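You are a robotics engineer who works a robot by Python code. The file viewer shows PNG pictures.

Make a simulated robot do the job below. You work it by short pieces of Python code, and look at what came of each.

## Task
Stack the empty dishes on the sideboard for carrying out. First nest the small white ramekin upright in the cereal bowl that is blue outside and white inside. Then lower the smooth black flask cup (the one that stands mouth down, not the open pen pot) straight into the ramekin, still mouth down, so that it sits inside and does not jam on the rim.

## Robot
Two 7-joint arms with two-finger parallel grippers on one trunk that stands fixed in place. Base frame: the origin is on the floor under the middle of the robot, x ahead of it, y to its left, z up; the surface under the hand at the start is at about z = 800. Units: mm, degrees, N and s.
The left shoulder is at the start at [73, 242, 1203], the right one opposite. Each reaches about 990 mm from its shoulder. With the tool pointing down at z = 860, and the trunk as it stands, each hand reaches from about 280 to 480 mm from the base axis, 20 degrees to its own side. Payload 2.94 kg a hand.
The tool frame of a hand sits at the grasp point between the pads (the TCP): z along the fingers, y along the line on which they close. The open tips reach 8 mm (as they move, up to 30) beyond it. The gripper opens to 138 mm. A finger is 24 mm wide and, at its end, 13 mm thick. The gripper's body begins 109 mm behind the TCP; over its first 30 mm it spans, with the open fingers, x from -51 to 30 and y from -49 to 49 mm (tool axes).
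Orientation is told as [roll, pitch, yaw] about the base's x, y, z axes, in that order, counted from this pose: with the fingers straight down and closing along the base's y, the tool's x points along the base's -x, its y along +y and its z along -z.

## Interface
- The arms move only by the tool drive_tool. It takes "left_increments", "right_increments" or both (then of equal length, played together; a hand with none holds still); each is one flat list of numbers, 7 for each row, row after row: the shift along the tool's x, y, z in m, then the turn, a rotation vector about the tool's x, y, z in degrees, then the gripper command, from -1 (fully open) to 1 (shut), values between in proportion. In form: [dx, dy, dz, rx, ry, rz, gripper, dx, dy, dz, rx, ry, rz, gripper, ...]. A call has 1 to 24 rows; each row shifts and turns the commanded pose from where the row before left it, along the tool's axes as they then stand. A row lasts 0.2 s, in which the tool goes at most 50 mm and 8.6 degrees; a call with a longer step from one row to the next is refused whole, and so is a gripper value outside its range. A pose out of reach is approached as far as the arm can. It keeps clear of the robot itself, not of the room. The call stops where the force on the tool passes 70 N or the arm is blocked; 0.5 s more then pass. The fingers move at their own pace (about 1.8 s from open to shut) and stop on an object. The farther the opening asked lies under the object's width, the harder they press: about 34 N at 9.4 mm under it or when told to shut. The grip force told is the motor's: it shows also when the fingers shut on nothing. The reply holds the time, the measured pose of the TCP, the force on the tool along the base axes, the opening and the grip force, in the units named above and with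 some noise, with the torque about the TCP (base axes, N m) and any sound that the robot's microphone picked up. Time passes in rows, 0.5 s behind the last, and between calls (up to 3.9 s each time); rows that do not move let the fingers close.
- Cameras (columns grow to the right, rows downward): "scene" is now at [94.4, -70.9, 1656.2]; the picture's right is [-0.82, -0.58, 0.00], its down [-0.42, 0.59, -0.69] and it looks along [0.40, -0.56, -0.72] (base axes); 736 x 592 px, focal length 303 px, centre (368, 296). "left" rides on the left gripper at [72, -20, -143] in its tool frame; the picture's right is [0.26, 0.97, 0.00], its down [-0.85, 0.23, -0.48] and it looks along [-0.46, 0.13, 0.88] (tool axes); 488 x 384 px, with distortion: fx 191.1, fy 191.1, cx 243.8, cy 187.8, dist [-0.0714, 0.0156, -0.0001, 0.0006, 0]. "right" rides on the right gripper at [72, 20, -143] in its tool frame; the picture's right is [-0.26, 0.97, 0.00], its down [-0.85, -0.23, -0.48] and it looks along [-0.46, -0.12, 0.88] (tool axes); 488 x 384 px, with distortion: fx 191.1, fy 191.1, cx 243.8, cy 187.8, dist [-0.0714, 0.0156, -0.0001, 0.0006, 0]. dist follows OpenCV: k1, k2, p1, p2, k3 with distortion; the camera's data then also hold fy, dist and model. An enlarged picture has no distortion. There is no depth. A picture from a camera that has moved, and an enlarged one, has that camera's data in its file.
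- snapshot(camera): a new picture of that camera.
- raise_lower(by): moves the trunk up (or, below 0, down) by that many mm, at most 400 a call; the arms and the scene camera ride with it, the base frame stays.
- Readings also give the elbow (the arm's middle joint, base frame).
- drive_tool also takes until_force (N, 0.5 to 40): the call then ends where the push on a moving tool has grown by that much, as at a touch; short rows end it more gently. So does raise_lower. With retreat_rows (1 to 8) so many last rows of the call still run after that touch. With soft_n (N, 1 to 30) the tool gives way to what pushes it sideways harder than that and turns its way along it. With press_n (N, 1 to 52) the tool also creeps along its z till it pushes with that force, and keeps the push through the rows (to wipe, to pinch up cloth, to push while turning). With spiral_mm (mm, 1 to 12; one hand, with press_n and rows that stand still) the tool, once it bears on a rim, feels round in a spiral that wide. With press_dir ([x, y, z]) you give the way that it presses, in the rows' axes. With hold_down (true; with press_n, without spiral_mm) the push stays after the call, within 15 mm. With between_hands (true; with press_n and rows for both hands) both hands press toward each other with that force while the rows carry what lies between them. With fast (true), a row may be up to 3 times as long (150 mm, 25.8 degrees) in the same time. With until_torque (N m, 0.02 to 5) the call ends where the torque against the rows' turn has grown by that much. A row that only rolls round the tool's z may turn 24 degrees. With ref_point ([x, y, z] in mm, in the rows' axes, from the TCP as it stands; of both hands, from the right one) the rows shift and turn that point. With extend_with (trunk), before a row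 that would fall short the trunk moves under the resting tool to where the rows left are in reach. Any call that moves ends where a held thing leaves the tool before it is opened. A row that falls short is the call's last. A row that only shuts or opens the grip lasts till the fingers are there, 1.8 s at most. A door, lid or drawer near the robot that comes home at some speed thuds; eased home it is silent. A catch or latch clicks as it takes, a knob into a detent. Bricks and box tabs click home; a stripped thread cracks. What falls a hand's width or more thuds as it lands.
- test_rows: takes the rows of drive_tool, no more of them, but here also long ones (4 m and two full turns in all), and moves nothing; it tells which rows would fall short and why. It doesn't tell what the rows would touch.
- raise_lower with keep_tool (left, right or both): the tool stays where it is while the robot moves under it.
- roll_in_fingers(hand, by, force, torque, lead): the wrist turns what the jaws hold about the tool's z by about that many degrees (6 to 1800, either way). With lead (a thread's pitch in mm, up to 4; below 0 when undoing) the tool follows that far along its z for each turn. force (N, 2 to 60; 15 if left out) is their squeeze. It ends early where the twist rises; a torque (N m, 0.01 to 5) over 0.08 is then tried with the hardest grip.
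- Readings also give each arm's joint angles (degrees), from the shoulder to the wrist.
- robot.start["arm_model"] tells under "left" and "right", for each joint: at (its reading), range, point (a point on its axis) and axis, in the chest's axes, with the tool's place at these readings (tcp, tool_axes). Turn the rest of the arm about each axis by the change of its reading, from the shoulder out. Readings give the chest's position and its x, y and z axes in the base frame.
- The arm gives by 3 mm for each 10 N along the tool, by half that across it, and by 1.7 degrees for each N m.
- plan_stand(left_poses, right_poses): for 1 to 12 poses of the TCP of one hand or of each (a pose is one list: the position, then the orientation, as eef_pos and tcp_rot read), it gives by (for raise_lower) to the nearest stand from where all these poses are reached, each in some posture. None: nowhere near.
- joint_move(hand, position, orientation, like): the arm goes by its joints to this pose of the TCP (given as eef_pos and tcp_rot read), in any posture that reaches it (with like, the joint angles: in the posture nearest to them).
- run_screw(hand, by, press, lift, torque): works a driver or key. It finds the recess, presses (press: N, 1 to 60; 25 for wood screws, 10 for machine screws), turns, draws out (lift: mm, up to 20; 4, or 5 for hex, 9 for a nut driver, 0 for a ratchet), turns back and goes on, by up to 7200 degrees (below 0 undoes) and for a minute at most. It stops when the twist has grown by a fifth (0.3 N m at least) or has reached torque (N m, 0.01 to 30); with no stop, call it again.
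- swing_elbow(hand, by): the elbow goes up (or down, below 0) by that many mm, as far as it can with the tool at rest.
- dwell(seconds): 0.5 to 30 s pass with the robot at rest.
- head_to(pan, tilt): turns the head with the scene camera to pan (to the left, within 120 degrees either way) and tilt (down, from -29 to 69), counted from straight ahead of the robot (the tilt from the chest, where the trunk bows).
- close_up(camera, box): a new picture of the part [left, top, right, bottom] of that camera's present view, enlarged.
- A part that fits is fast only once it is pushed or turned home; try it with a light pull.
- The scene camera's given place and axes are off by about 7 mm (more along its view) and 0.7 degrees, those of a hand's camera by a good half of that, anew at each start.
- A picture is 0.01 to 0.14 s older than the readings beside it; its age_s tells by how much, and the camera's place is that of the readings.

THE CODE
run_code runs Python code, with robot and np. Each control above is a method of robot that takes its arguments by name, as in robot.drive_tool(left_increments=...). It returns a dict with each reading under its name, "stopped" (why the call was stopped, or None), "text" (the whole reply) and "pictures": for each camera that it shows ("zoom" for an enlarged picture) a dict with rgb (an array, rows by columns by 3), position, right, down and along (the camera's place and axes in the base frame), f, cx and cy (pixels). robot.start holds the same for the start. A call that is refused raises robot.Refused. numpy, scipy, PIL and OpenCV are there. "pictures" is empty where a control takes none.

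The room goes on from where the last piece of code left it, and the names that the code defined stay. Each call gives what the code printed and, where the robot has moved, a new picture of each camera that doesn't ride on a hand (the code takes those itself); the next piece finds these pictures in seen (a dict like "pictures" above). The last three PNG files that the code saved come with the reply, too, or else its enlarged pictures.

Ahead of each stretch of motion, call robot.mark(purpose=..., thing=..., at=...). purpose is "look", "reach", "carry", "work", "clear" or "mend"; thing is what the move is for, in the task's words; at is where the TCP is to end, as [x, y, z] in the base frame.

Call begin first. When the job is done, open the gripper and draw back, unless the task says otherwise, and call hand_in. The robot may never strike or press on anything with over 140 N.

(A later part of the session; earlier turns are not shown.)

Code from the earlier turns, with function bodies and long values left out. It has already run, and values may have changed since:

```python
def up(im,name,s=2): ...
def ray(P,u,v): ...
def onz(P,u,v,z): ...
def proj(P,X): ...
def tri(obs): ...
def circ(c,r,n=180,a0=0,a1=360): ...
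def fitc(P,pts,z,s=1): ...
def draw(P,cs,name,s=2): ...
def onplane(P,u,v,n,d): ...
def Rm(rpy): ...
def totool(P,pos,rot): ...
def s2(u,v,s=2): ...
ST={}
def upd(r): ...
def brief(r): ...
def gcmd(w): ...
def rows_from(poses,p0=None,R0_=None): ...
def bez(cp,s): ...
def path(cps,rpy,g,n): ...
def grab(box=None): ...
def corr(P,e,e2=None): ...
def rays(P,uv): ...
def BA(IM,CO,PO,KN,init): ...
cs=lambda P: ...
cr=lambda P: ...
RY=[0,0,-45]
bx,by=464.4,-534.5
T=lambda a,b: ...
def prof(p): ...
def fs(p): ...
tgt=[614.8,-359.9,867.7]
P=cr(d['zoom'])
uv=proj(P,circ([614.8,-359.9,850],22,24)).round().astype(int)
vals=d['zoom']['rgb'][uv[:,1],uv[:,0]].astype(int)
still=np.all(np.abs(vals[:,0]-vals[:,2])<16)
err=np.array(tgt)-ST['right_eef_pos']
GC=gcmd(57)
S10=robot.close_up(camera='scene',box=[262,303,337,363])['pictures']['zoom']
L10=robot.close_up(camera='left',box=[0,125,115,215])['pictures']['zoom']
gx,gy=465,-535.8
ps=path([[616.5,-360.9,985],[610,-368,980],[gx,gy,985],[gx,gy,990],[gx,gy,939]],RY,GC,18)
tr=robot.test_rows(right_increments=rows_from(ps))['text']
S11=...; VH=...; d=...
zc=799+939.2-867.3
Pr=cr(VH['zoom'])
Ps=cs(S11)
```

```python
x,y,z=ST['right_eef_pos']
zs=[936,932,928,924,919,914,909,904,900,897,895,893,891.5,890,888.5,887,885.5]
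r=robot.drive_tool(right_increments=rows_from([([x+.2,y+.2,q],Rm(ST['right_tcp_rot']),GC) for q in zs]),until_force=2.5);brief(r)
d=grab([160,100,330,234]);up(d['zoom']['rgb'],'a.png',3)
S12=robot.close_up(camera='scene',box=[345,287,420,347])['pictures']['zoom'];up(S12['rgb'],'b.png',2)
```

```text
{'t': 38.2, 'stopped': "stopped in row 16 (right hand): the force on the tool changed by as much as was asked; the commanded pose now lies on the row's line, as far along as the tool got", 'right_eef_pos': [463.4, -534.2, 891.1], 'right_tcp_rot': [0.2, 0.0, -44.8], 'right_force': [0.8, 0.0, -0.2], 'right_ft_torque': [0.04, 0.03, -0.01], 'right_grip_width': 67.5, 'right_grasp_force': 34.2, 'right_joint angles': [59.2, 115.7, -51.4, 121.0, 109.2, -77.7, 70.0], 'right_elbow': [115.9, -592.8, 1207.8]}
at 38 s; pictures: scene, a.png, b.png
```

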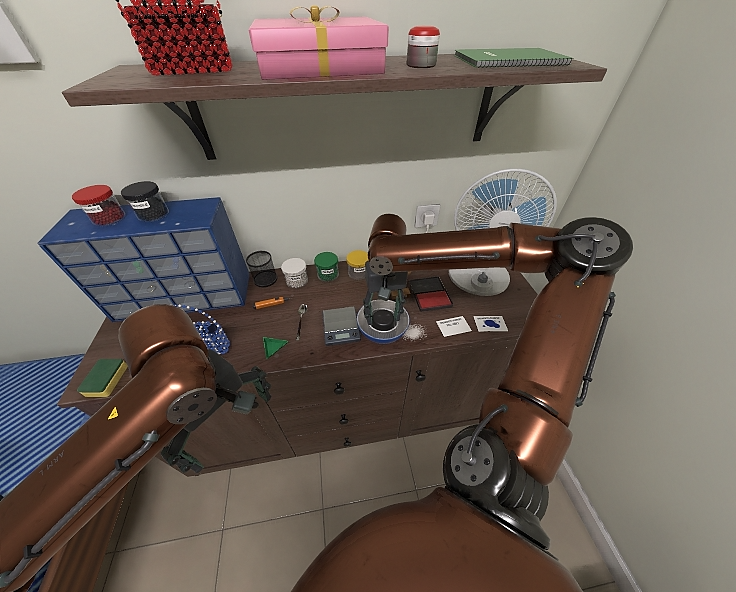

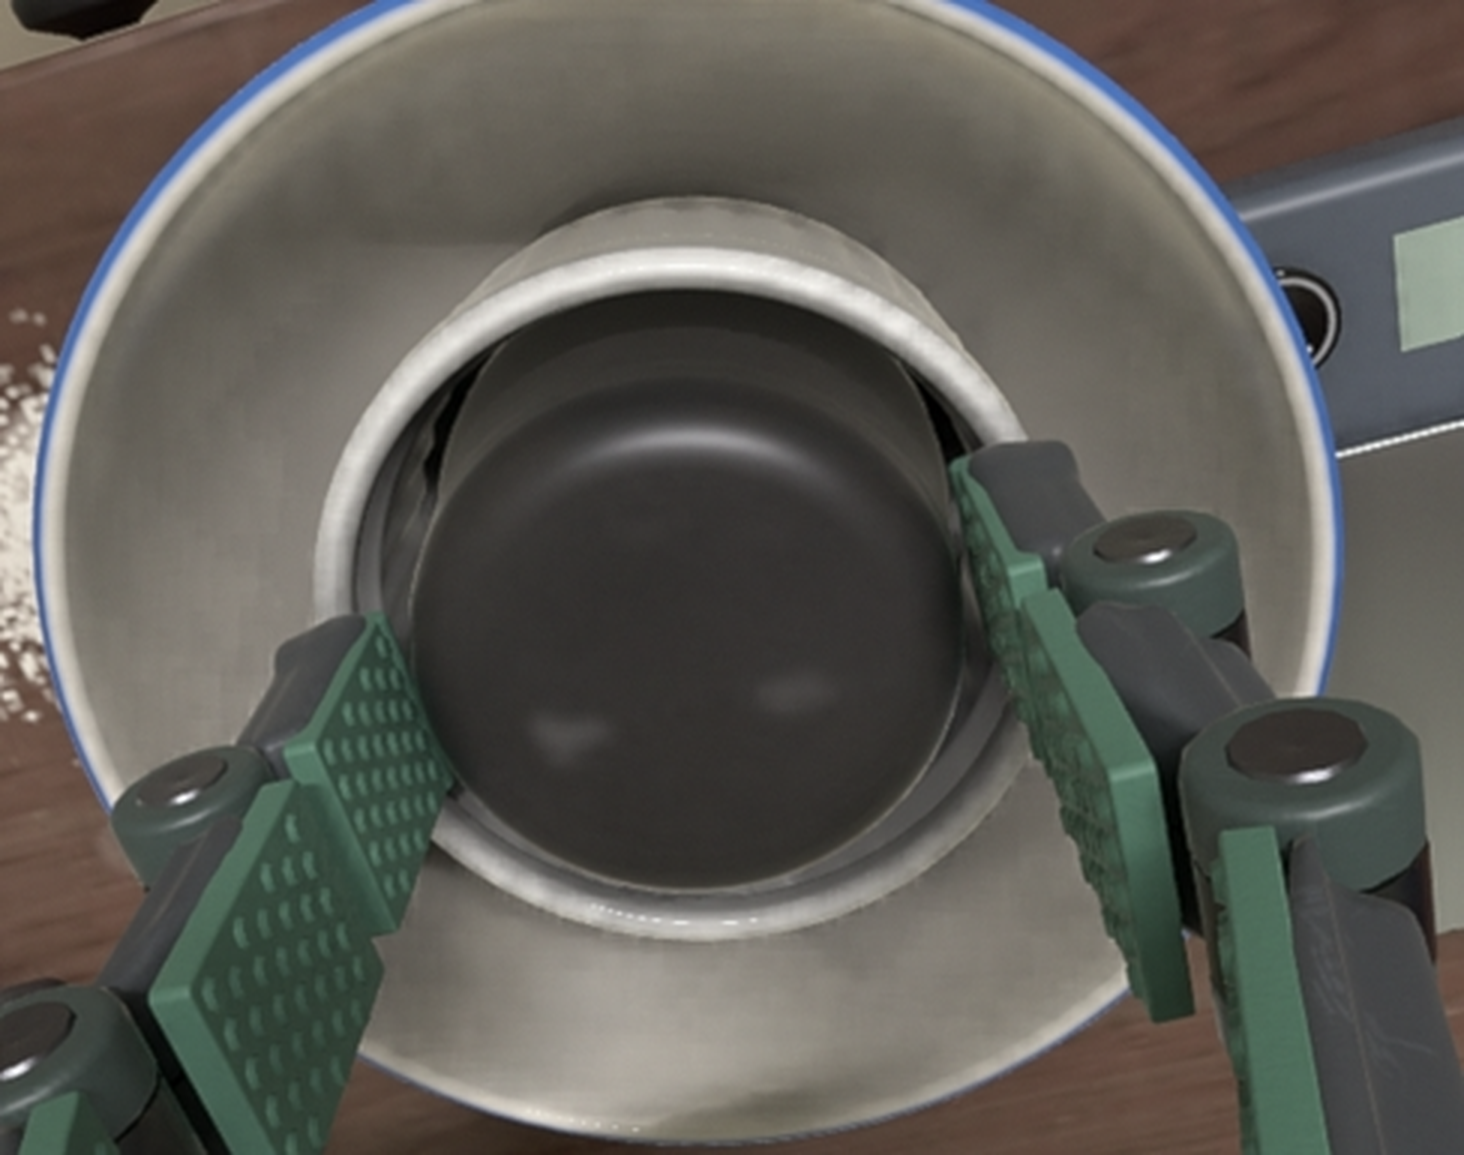

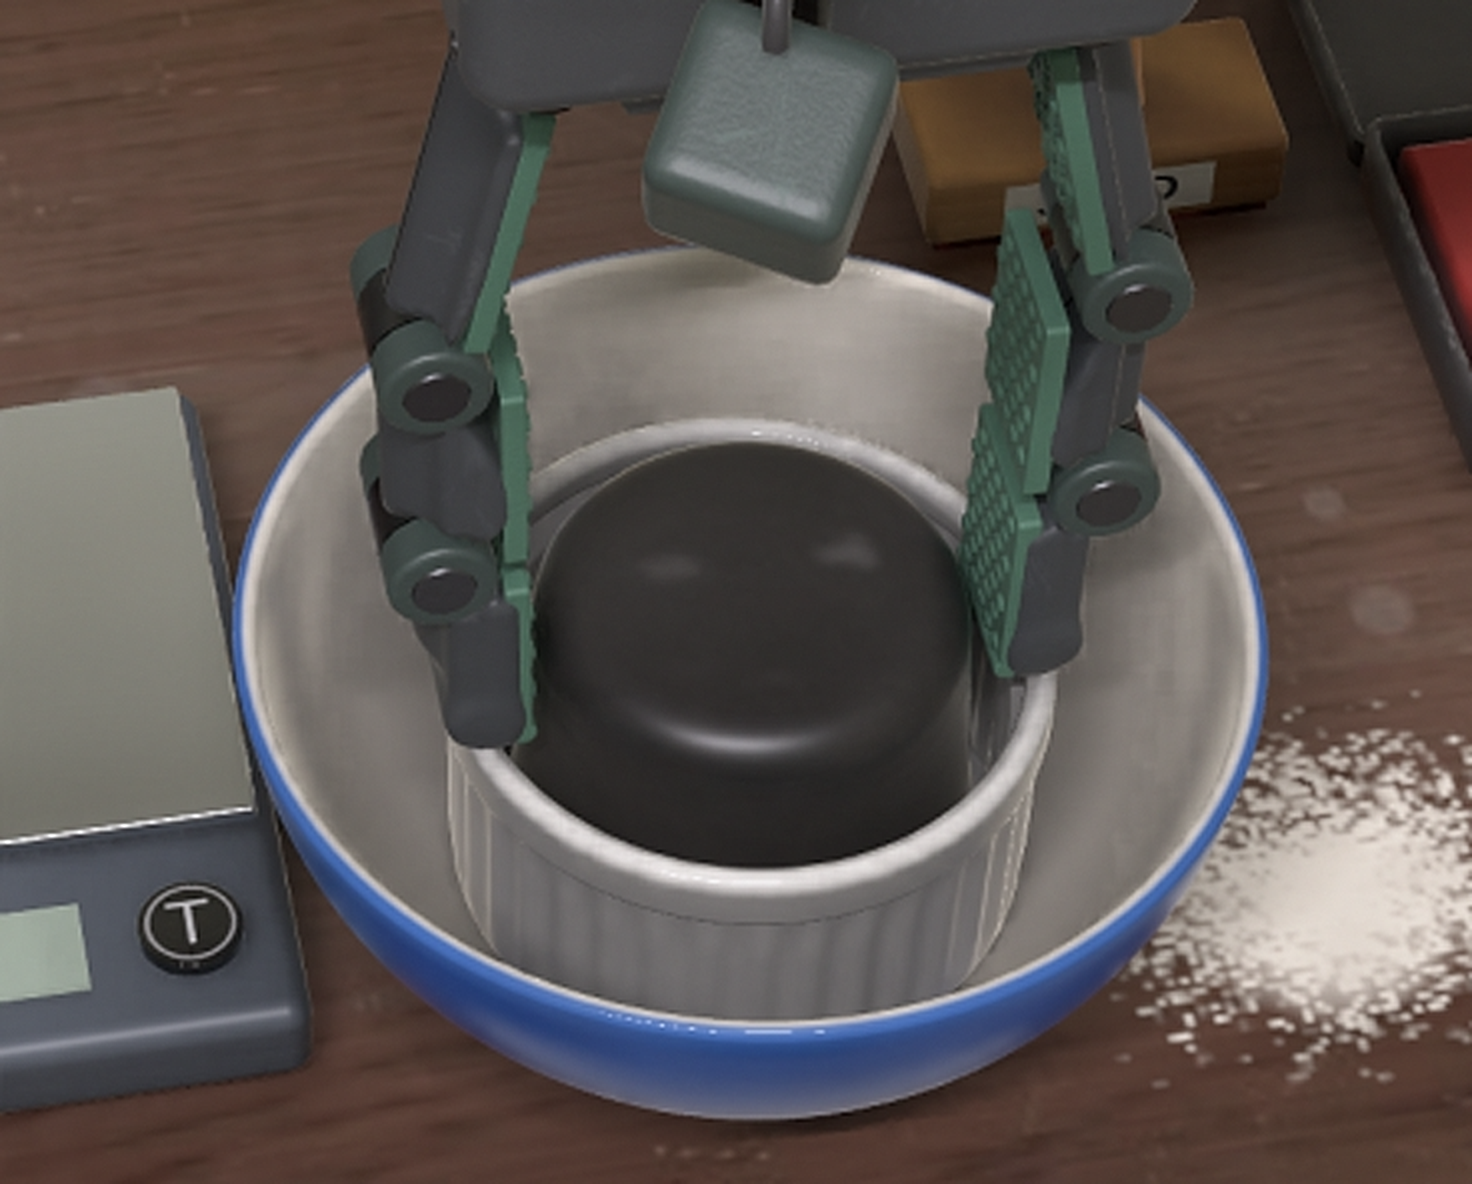

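```python
p=np.array(ST['right_eef_pos']);Rn=Rm(ST['right_tcp_rot'])
robot.mark(purpose='clear',thing='smooth black flask cup',at=[p[0],p[1],1030])
pp=path([[p[0],p[1],1030]],RY,gcmd(82),9)
ps=[(p,Rn,gcmd(82))]+[(q,R,g if q[2]<935 else -1) for q,R,g in pp]
tr=robot.test_rows(right_increments=rows_from(ps))['text'];print(tr)
r=robot.drive_tool(right_increments=rows_from(ps));brief(r);print([k for k in r if 'sound' in k])
d=grab([180,85,310,187]);up(d['zoom']['rgb'],'a.png',3);VF=d
S13=robot.close_up(camera='scene',box=[345,287,420,347])['pictures']['zoom'];up(S13['rgb'],'b.png',2)
S14=robot.close_up(camera='scene',box=[235,215,475,385])['pictures']['zoom'];up(S14['rgb'],'c.png',2)
```

```text
every row is in reach
{'t': 41.1, 'stopped': None, 'right_eef_pos': [463.5, -535.2, 1030.2], 'right_tcp_rot': [0.1, -0.1, -44.9], 'right_force': [-0.3, 0.0, 0.0], 'right_ft_torque': [-0.03, 0.03, -0.03], 'right_grip_width': 137.8, 'right_grasp_force': 0.1, 'right_joint angles': [67.3, 114.3, -37.8, 112.0, 117.2, -99.8, 70.0], 'right_elbow': [115.2, -590.0, 1209.8]}
[]
at 41 s; pictures: scene, a.png, b.png, c.png
```

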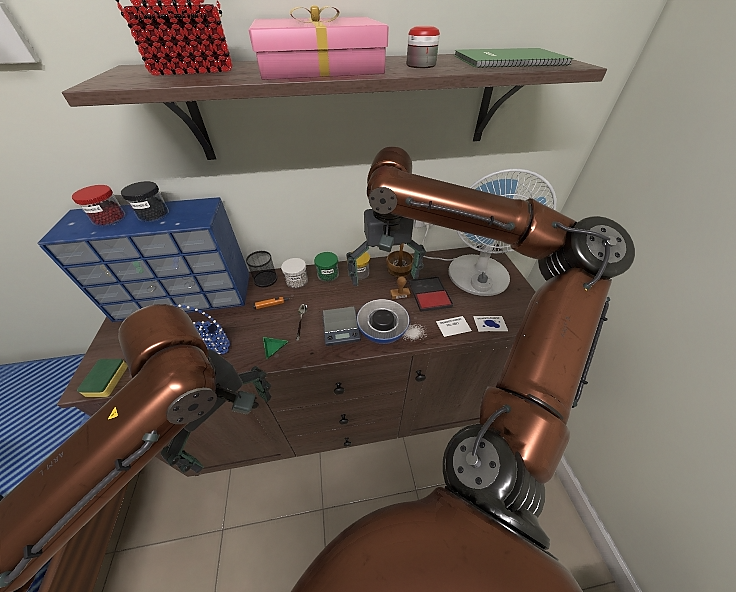

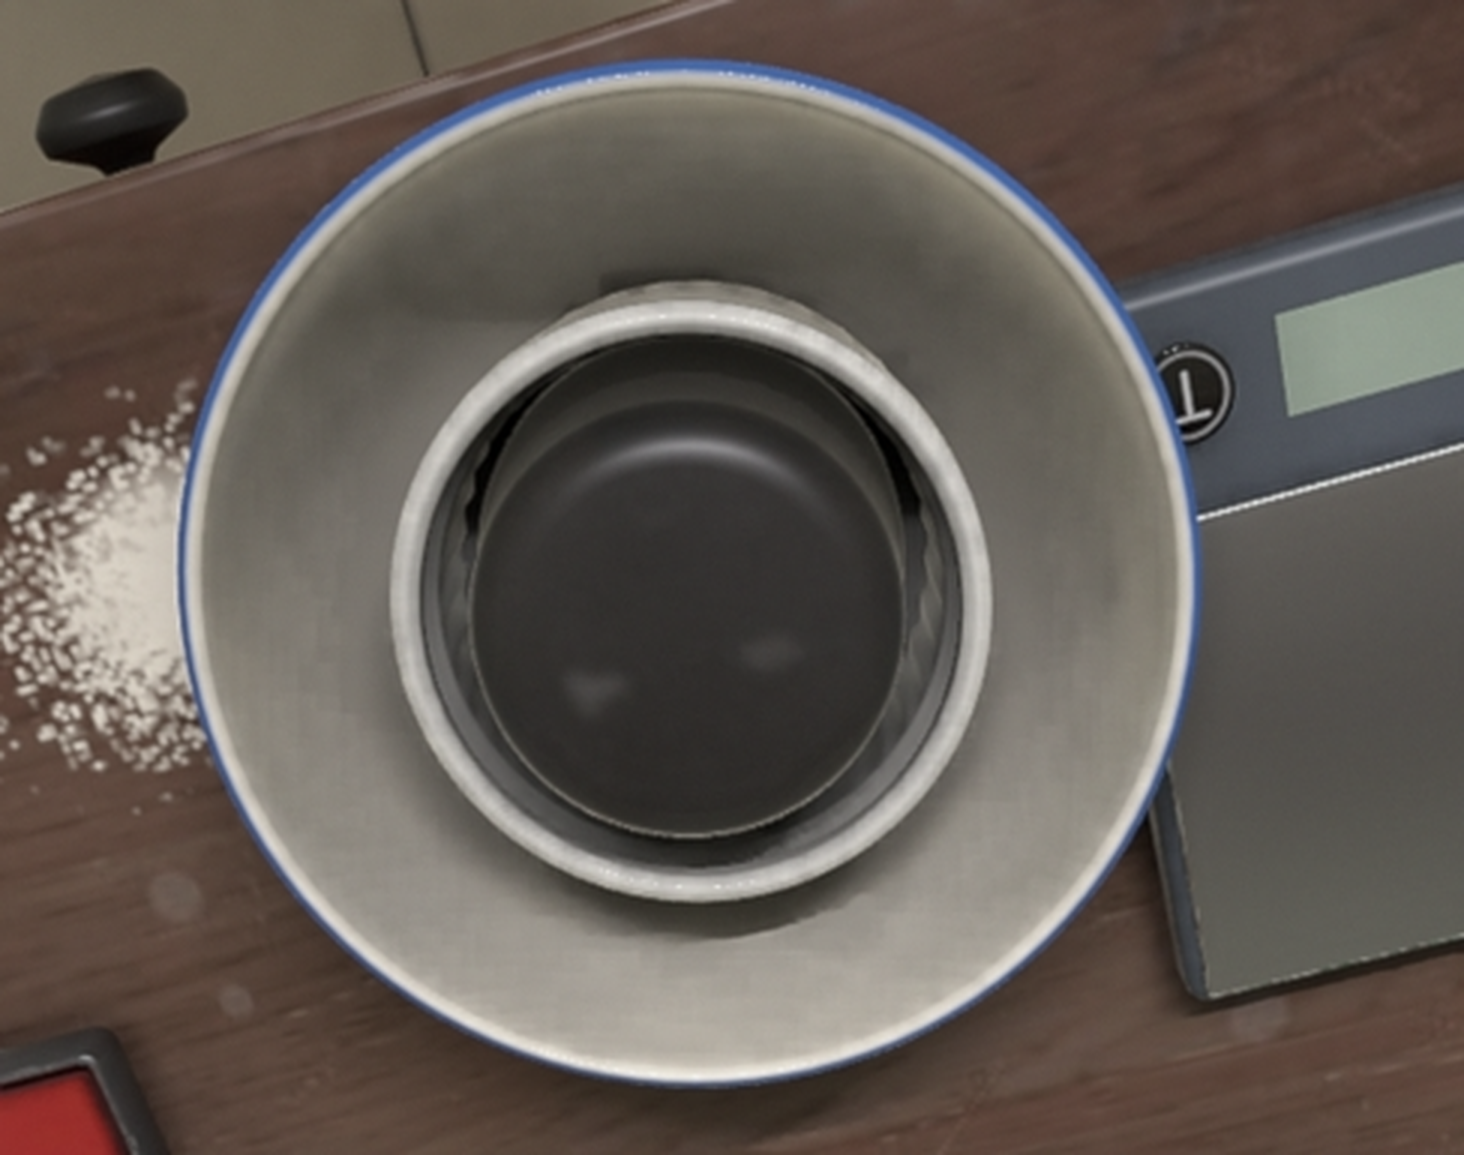

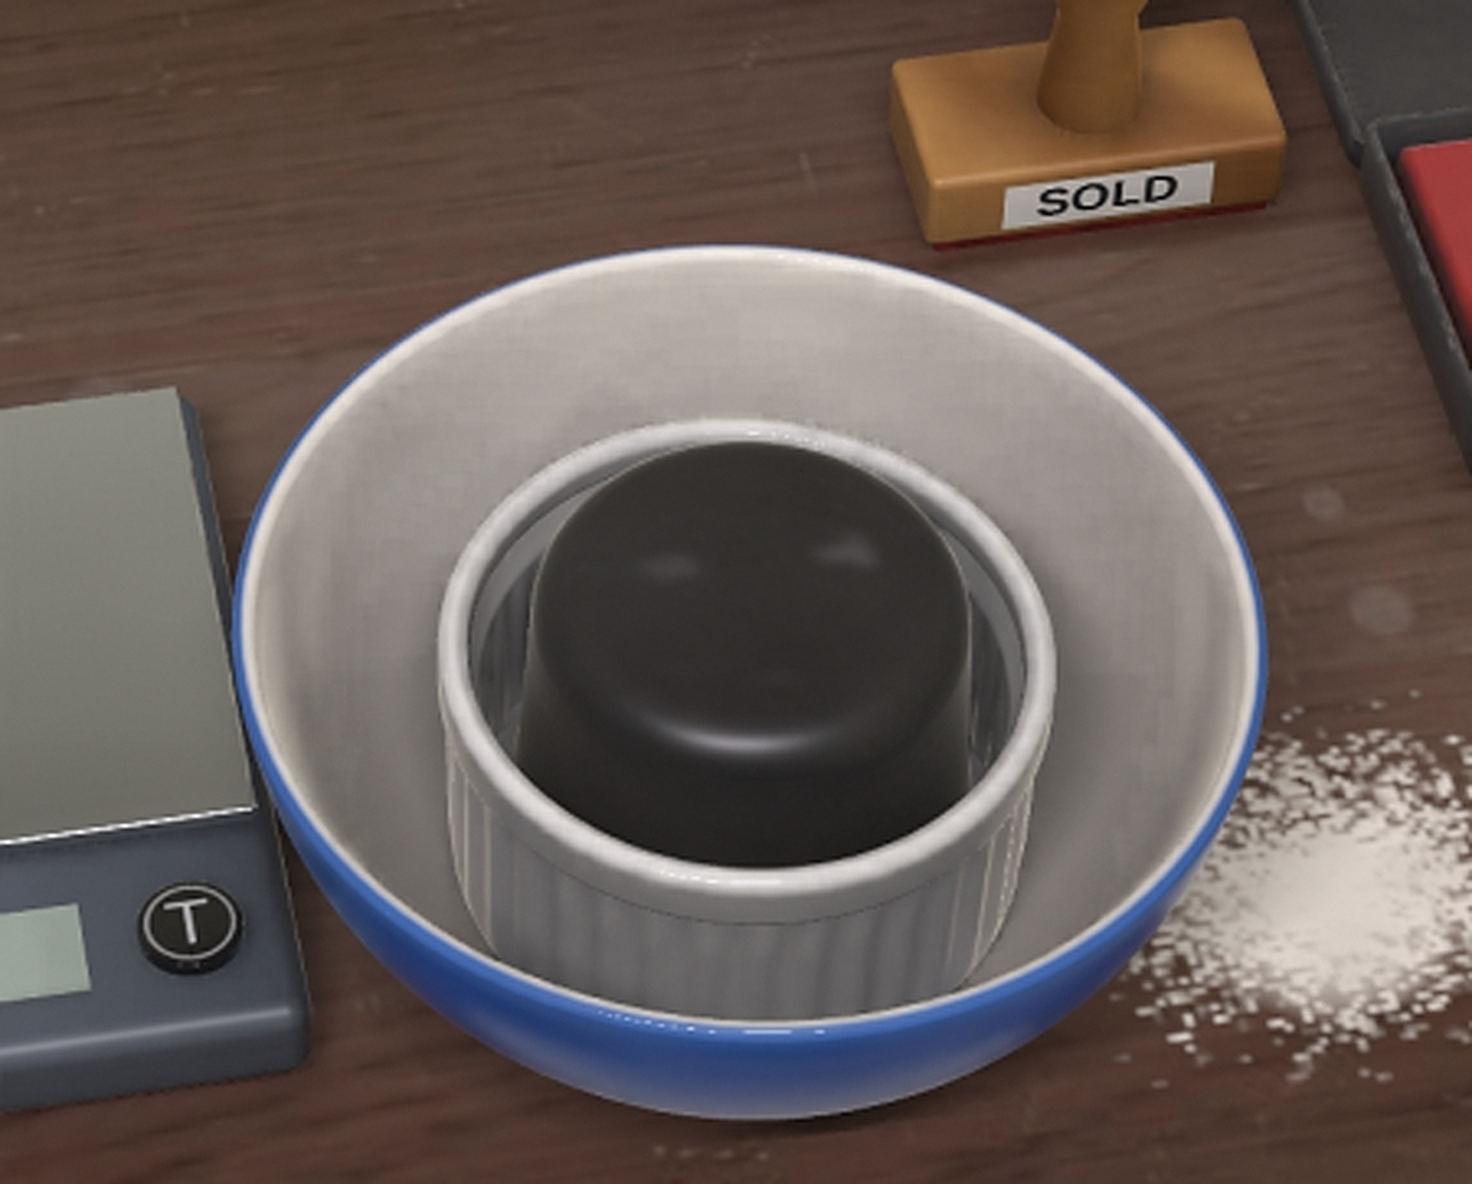

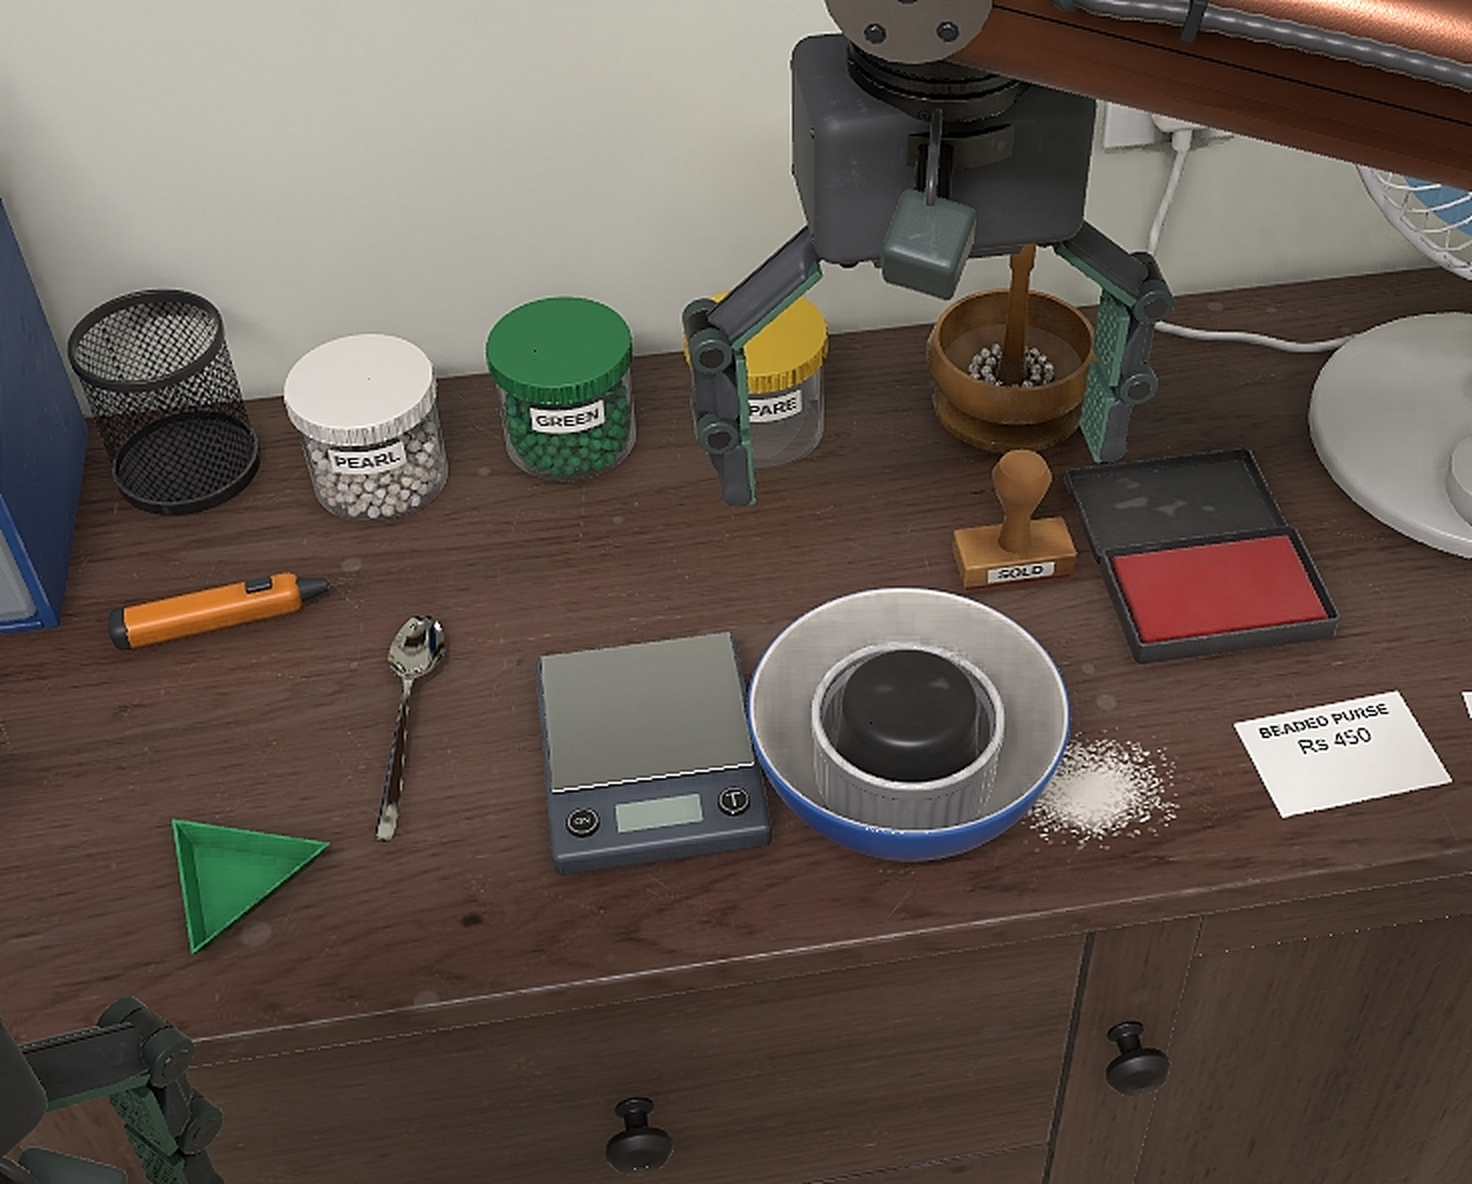

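Request:
hand_in()

```text
Handed in.
```

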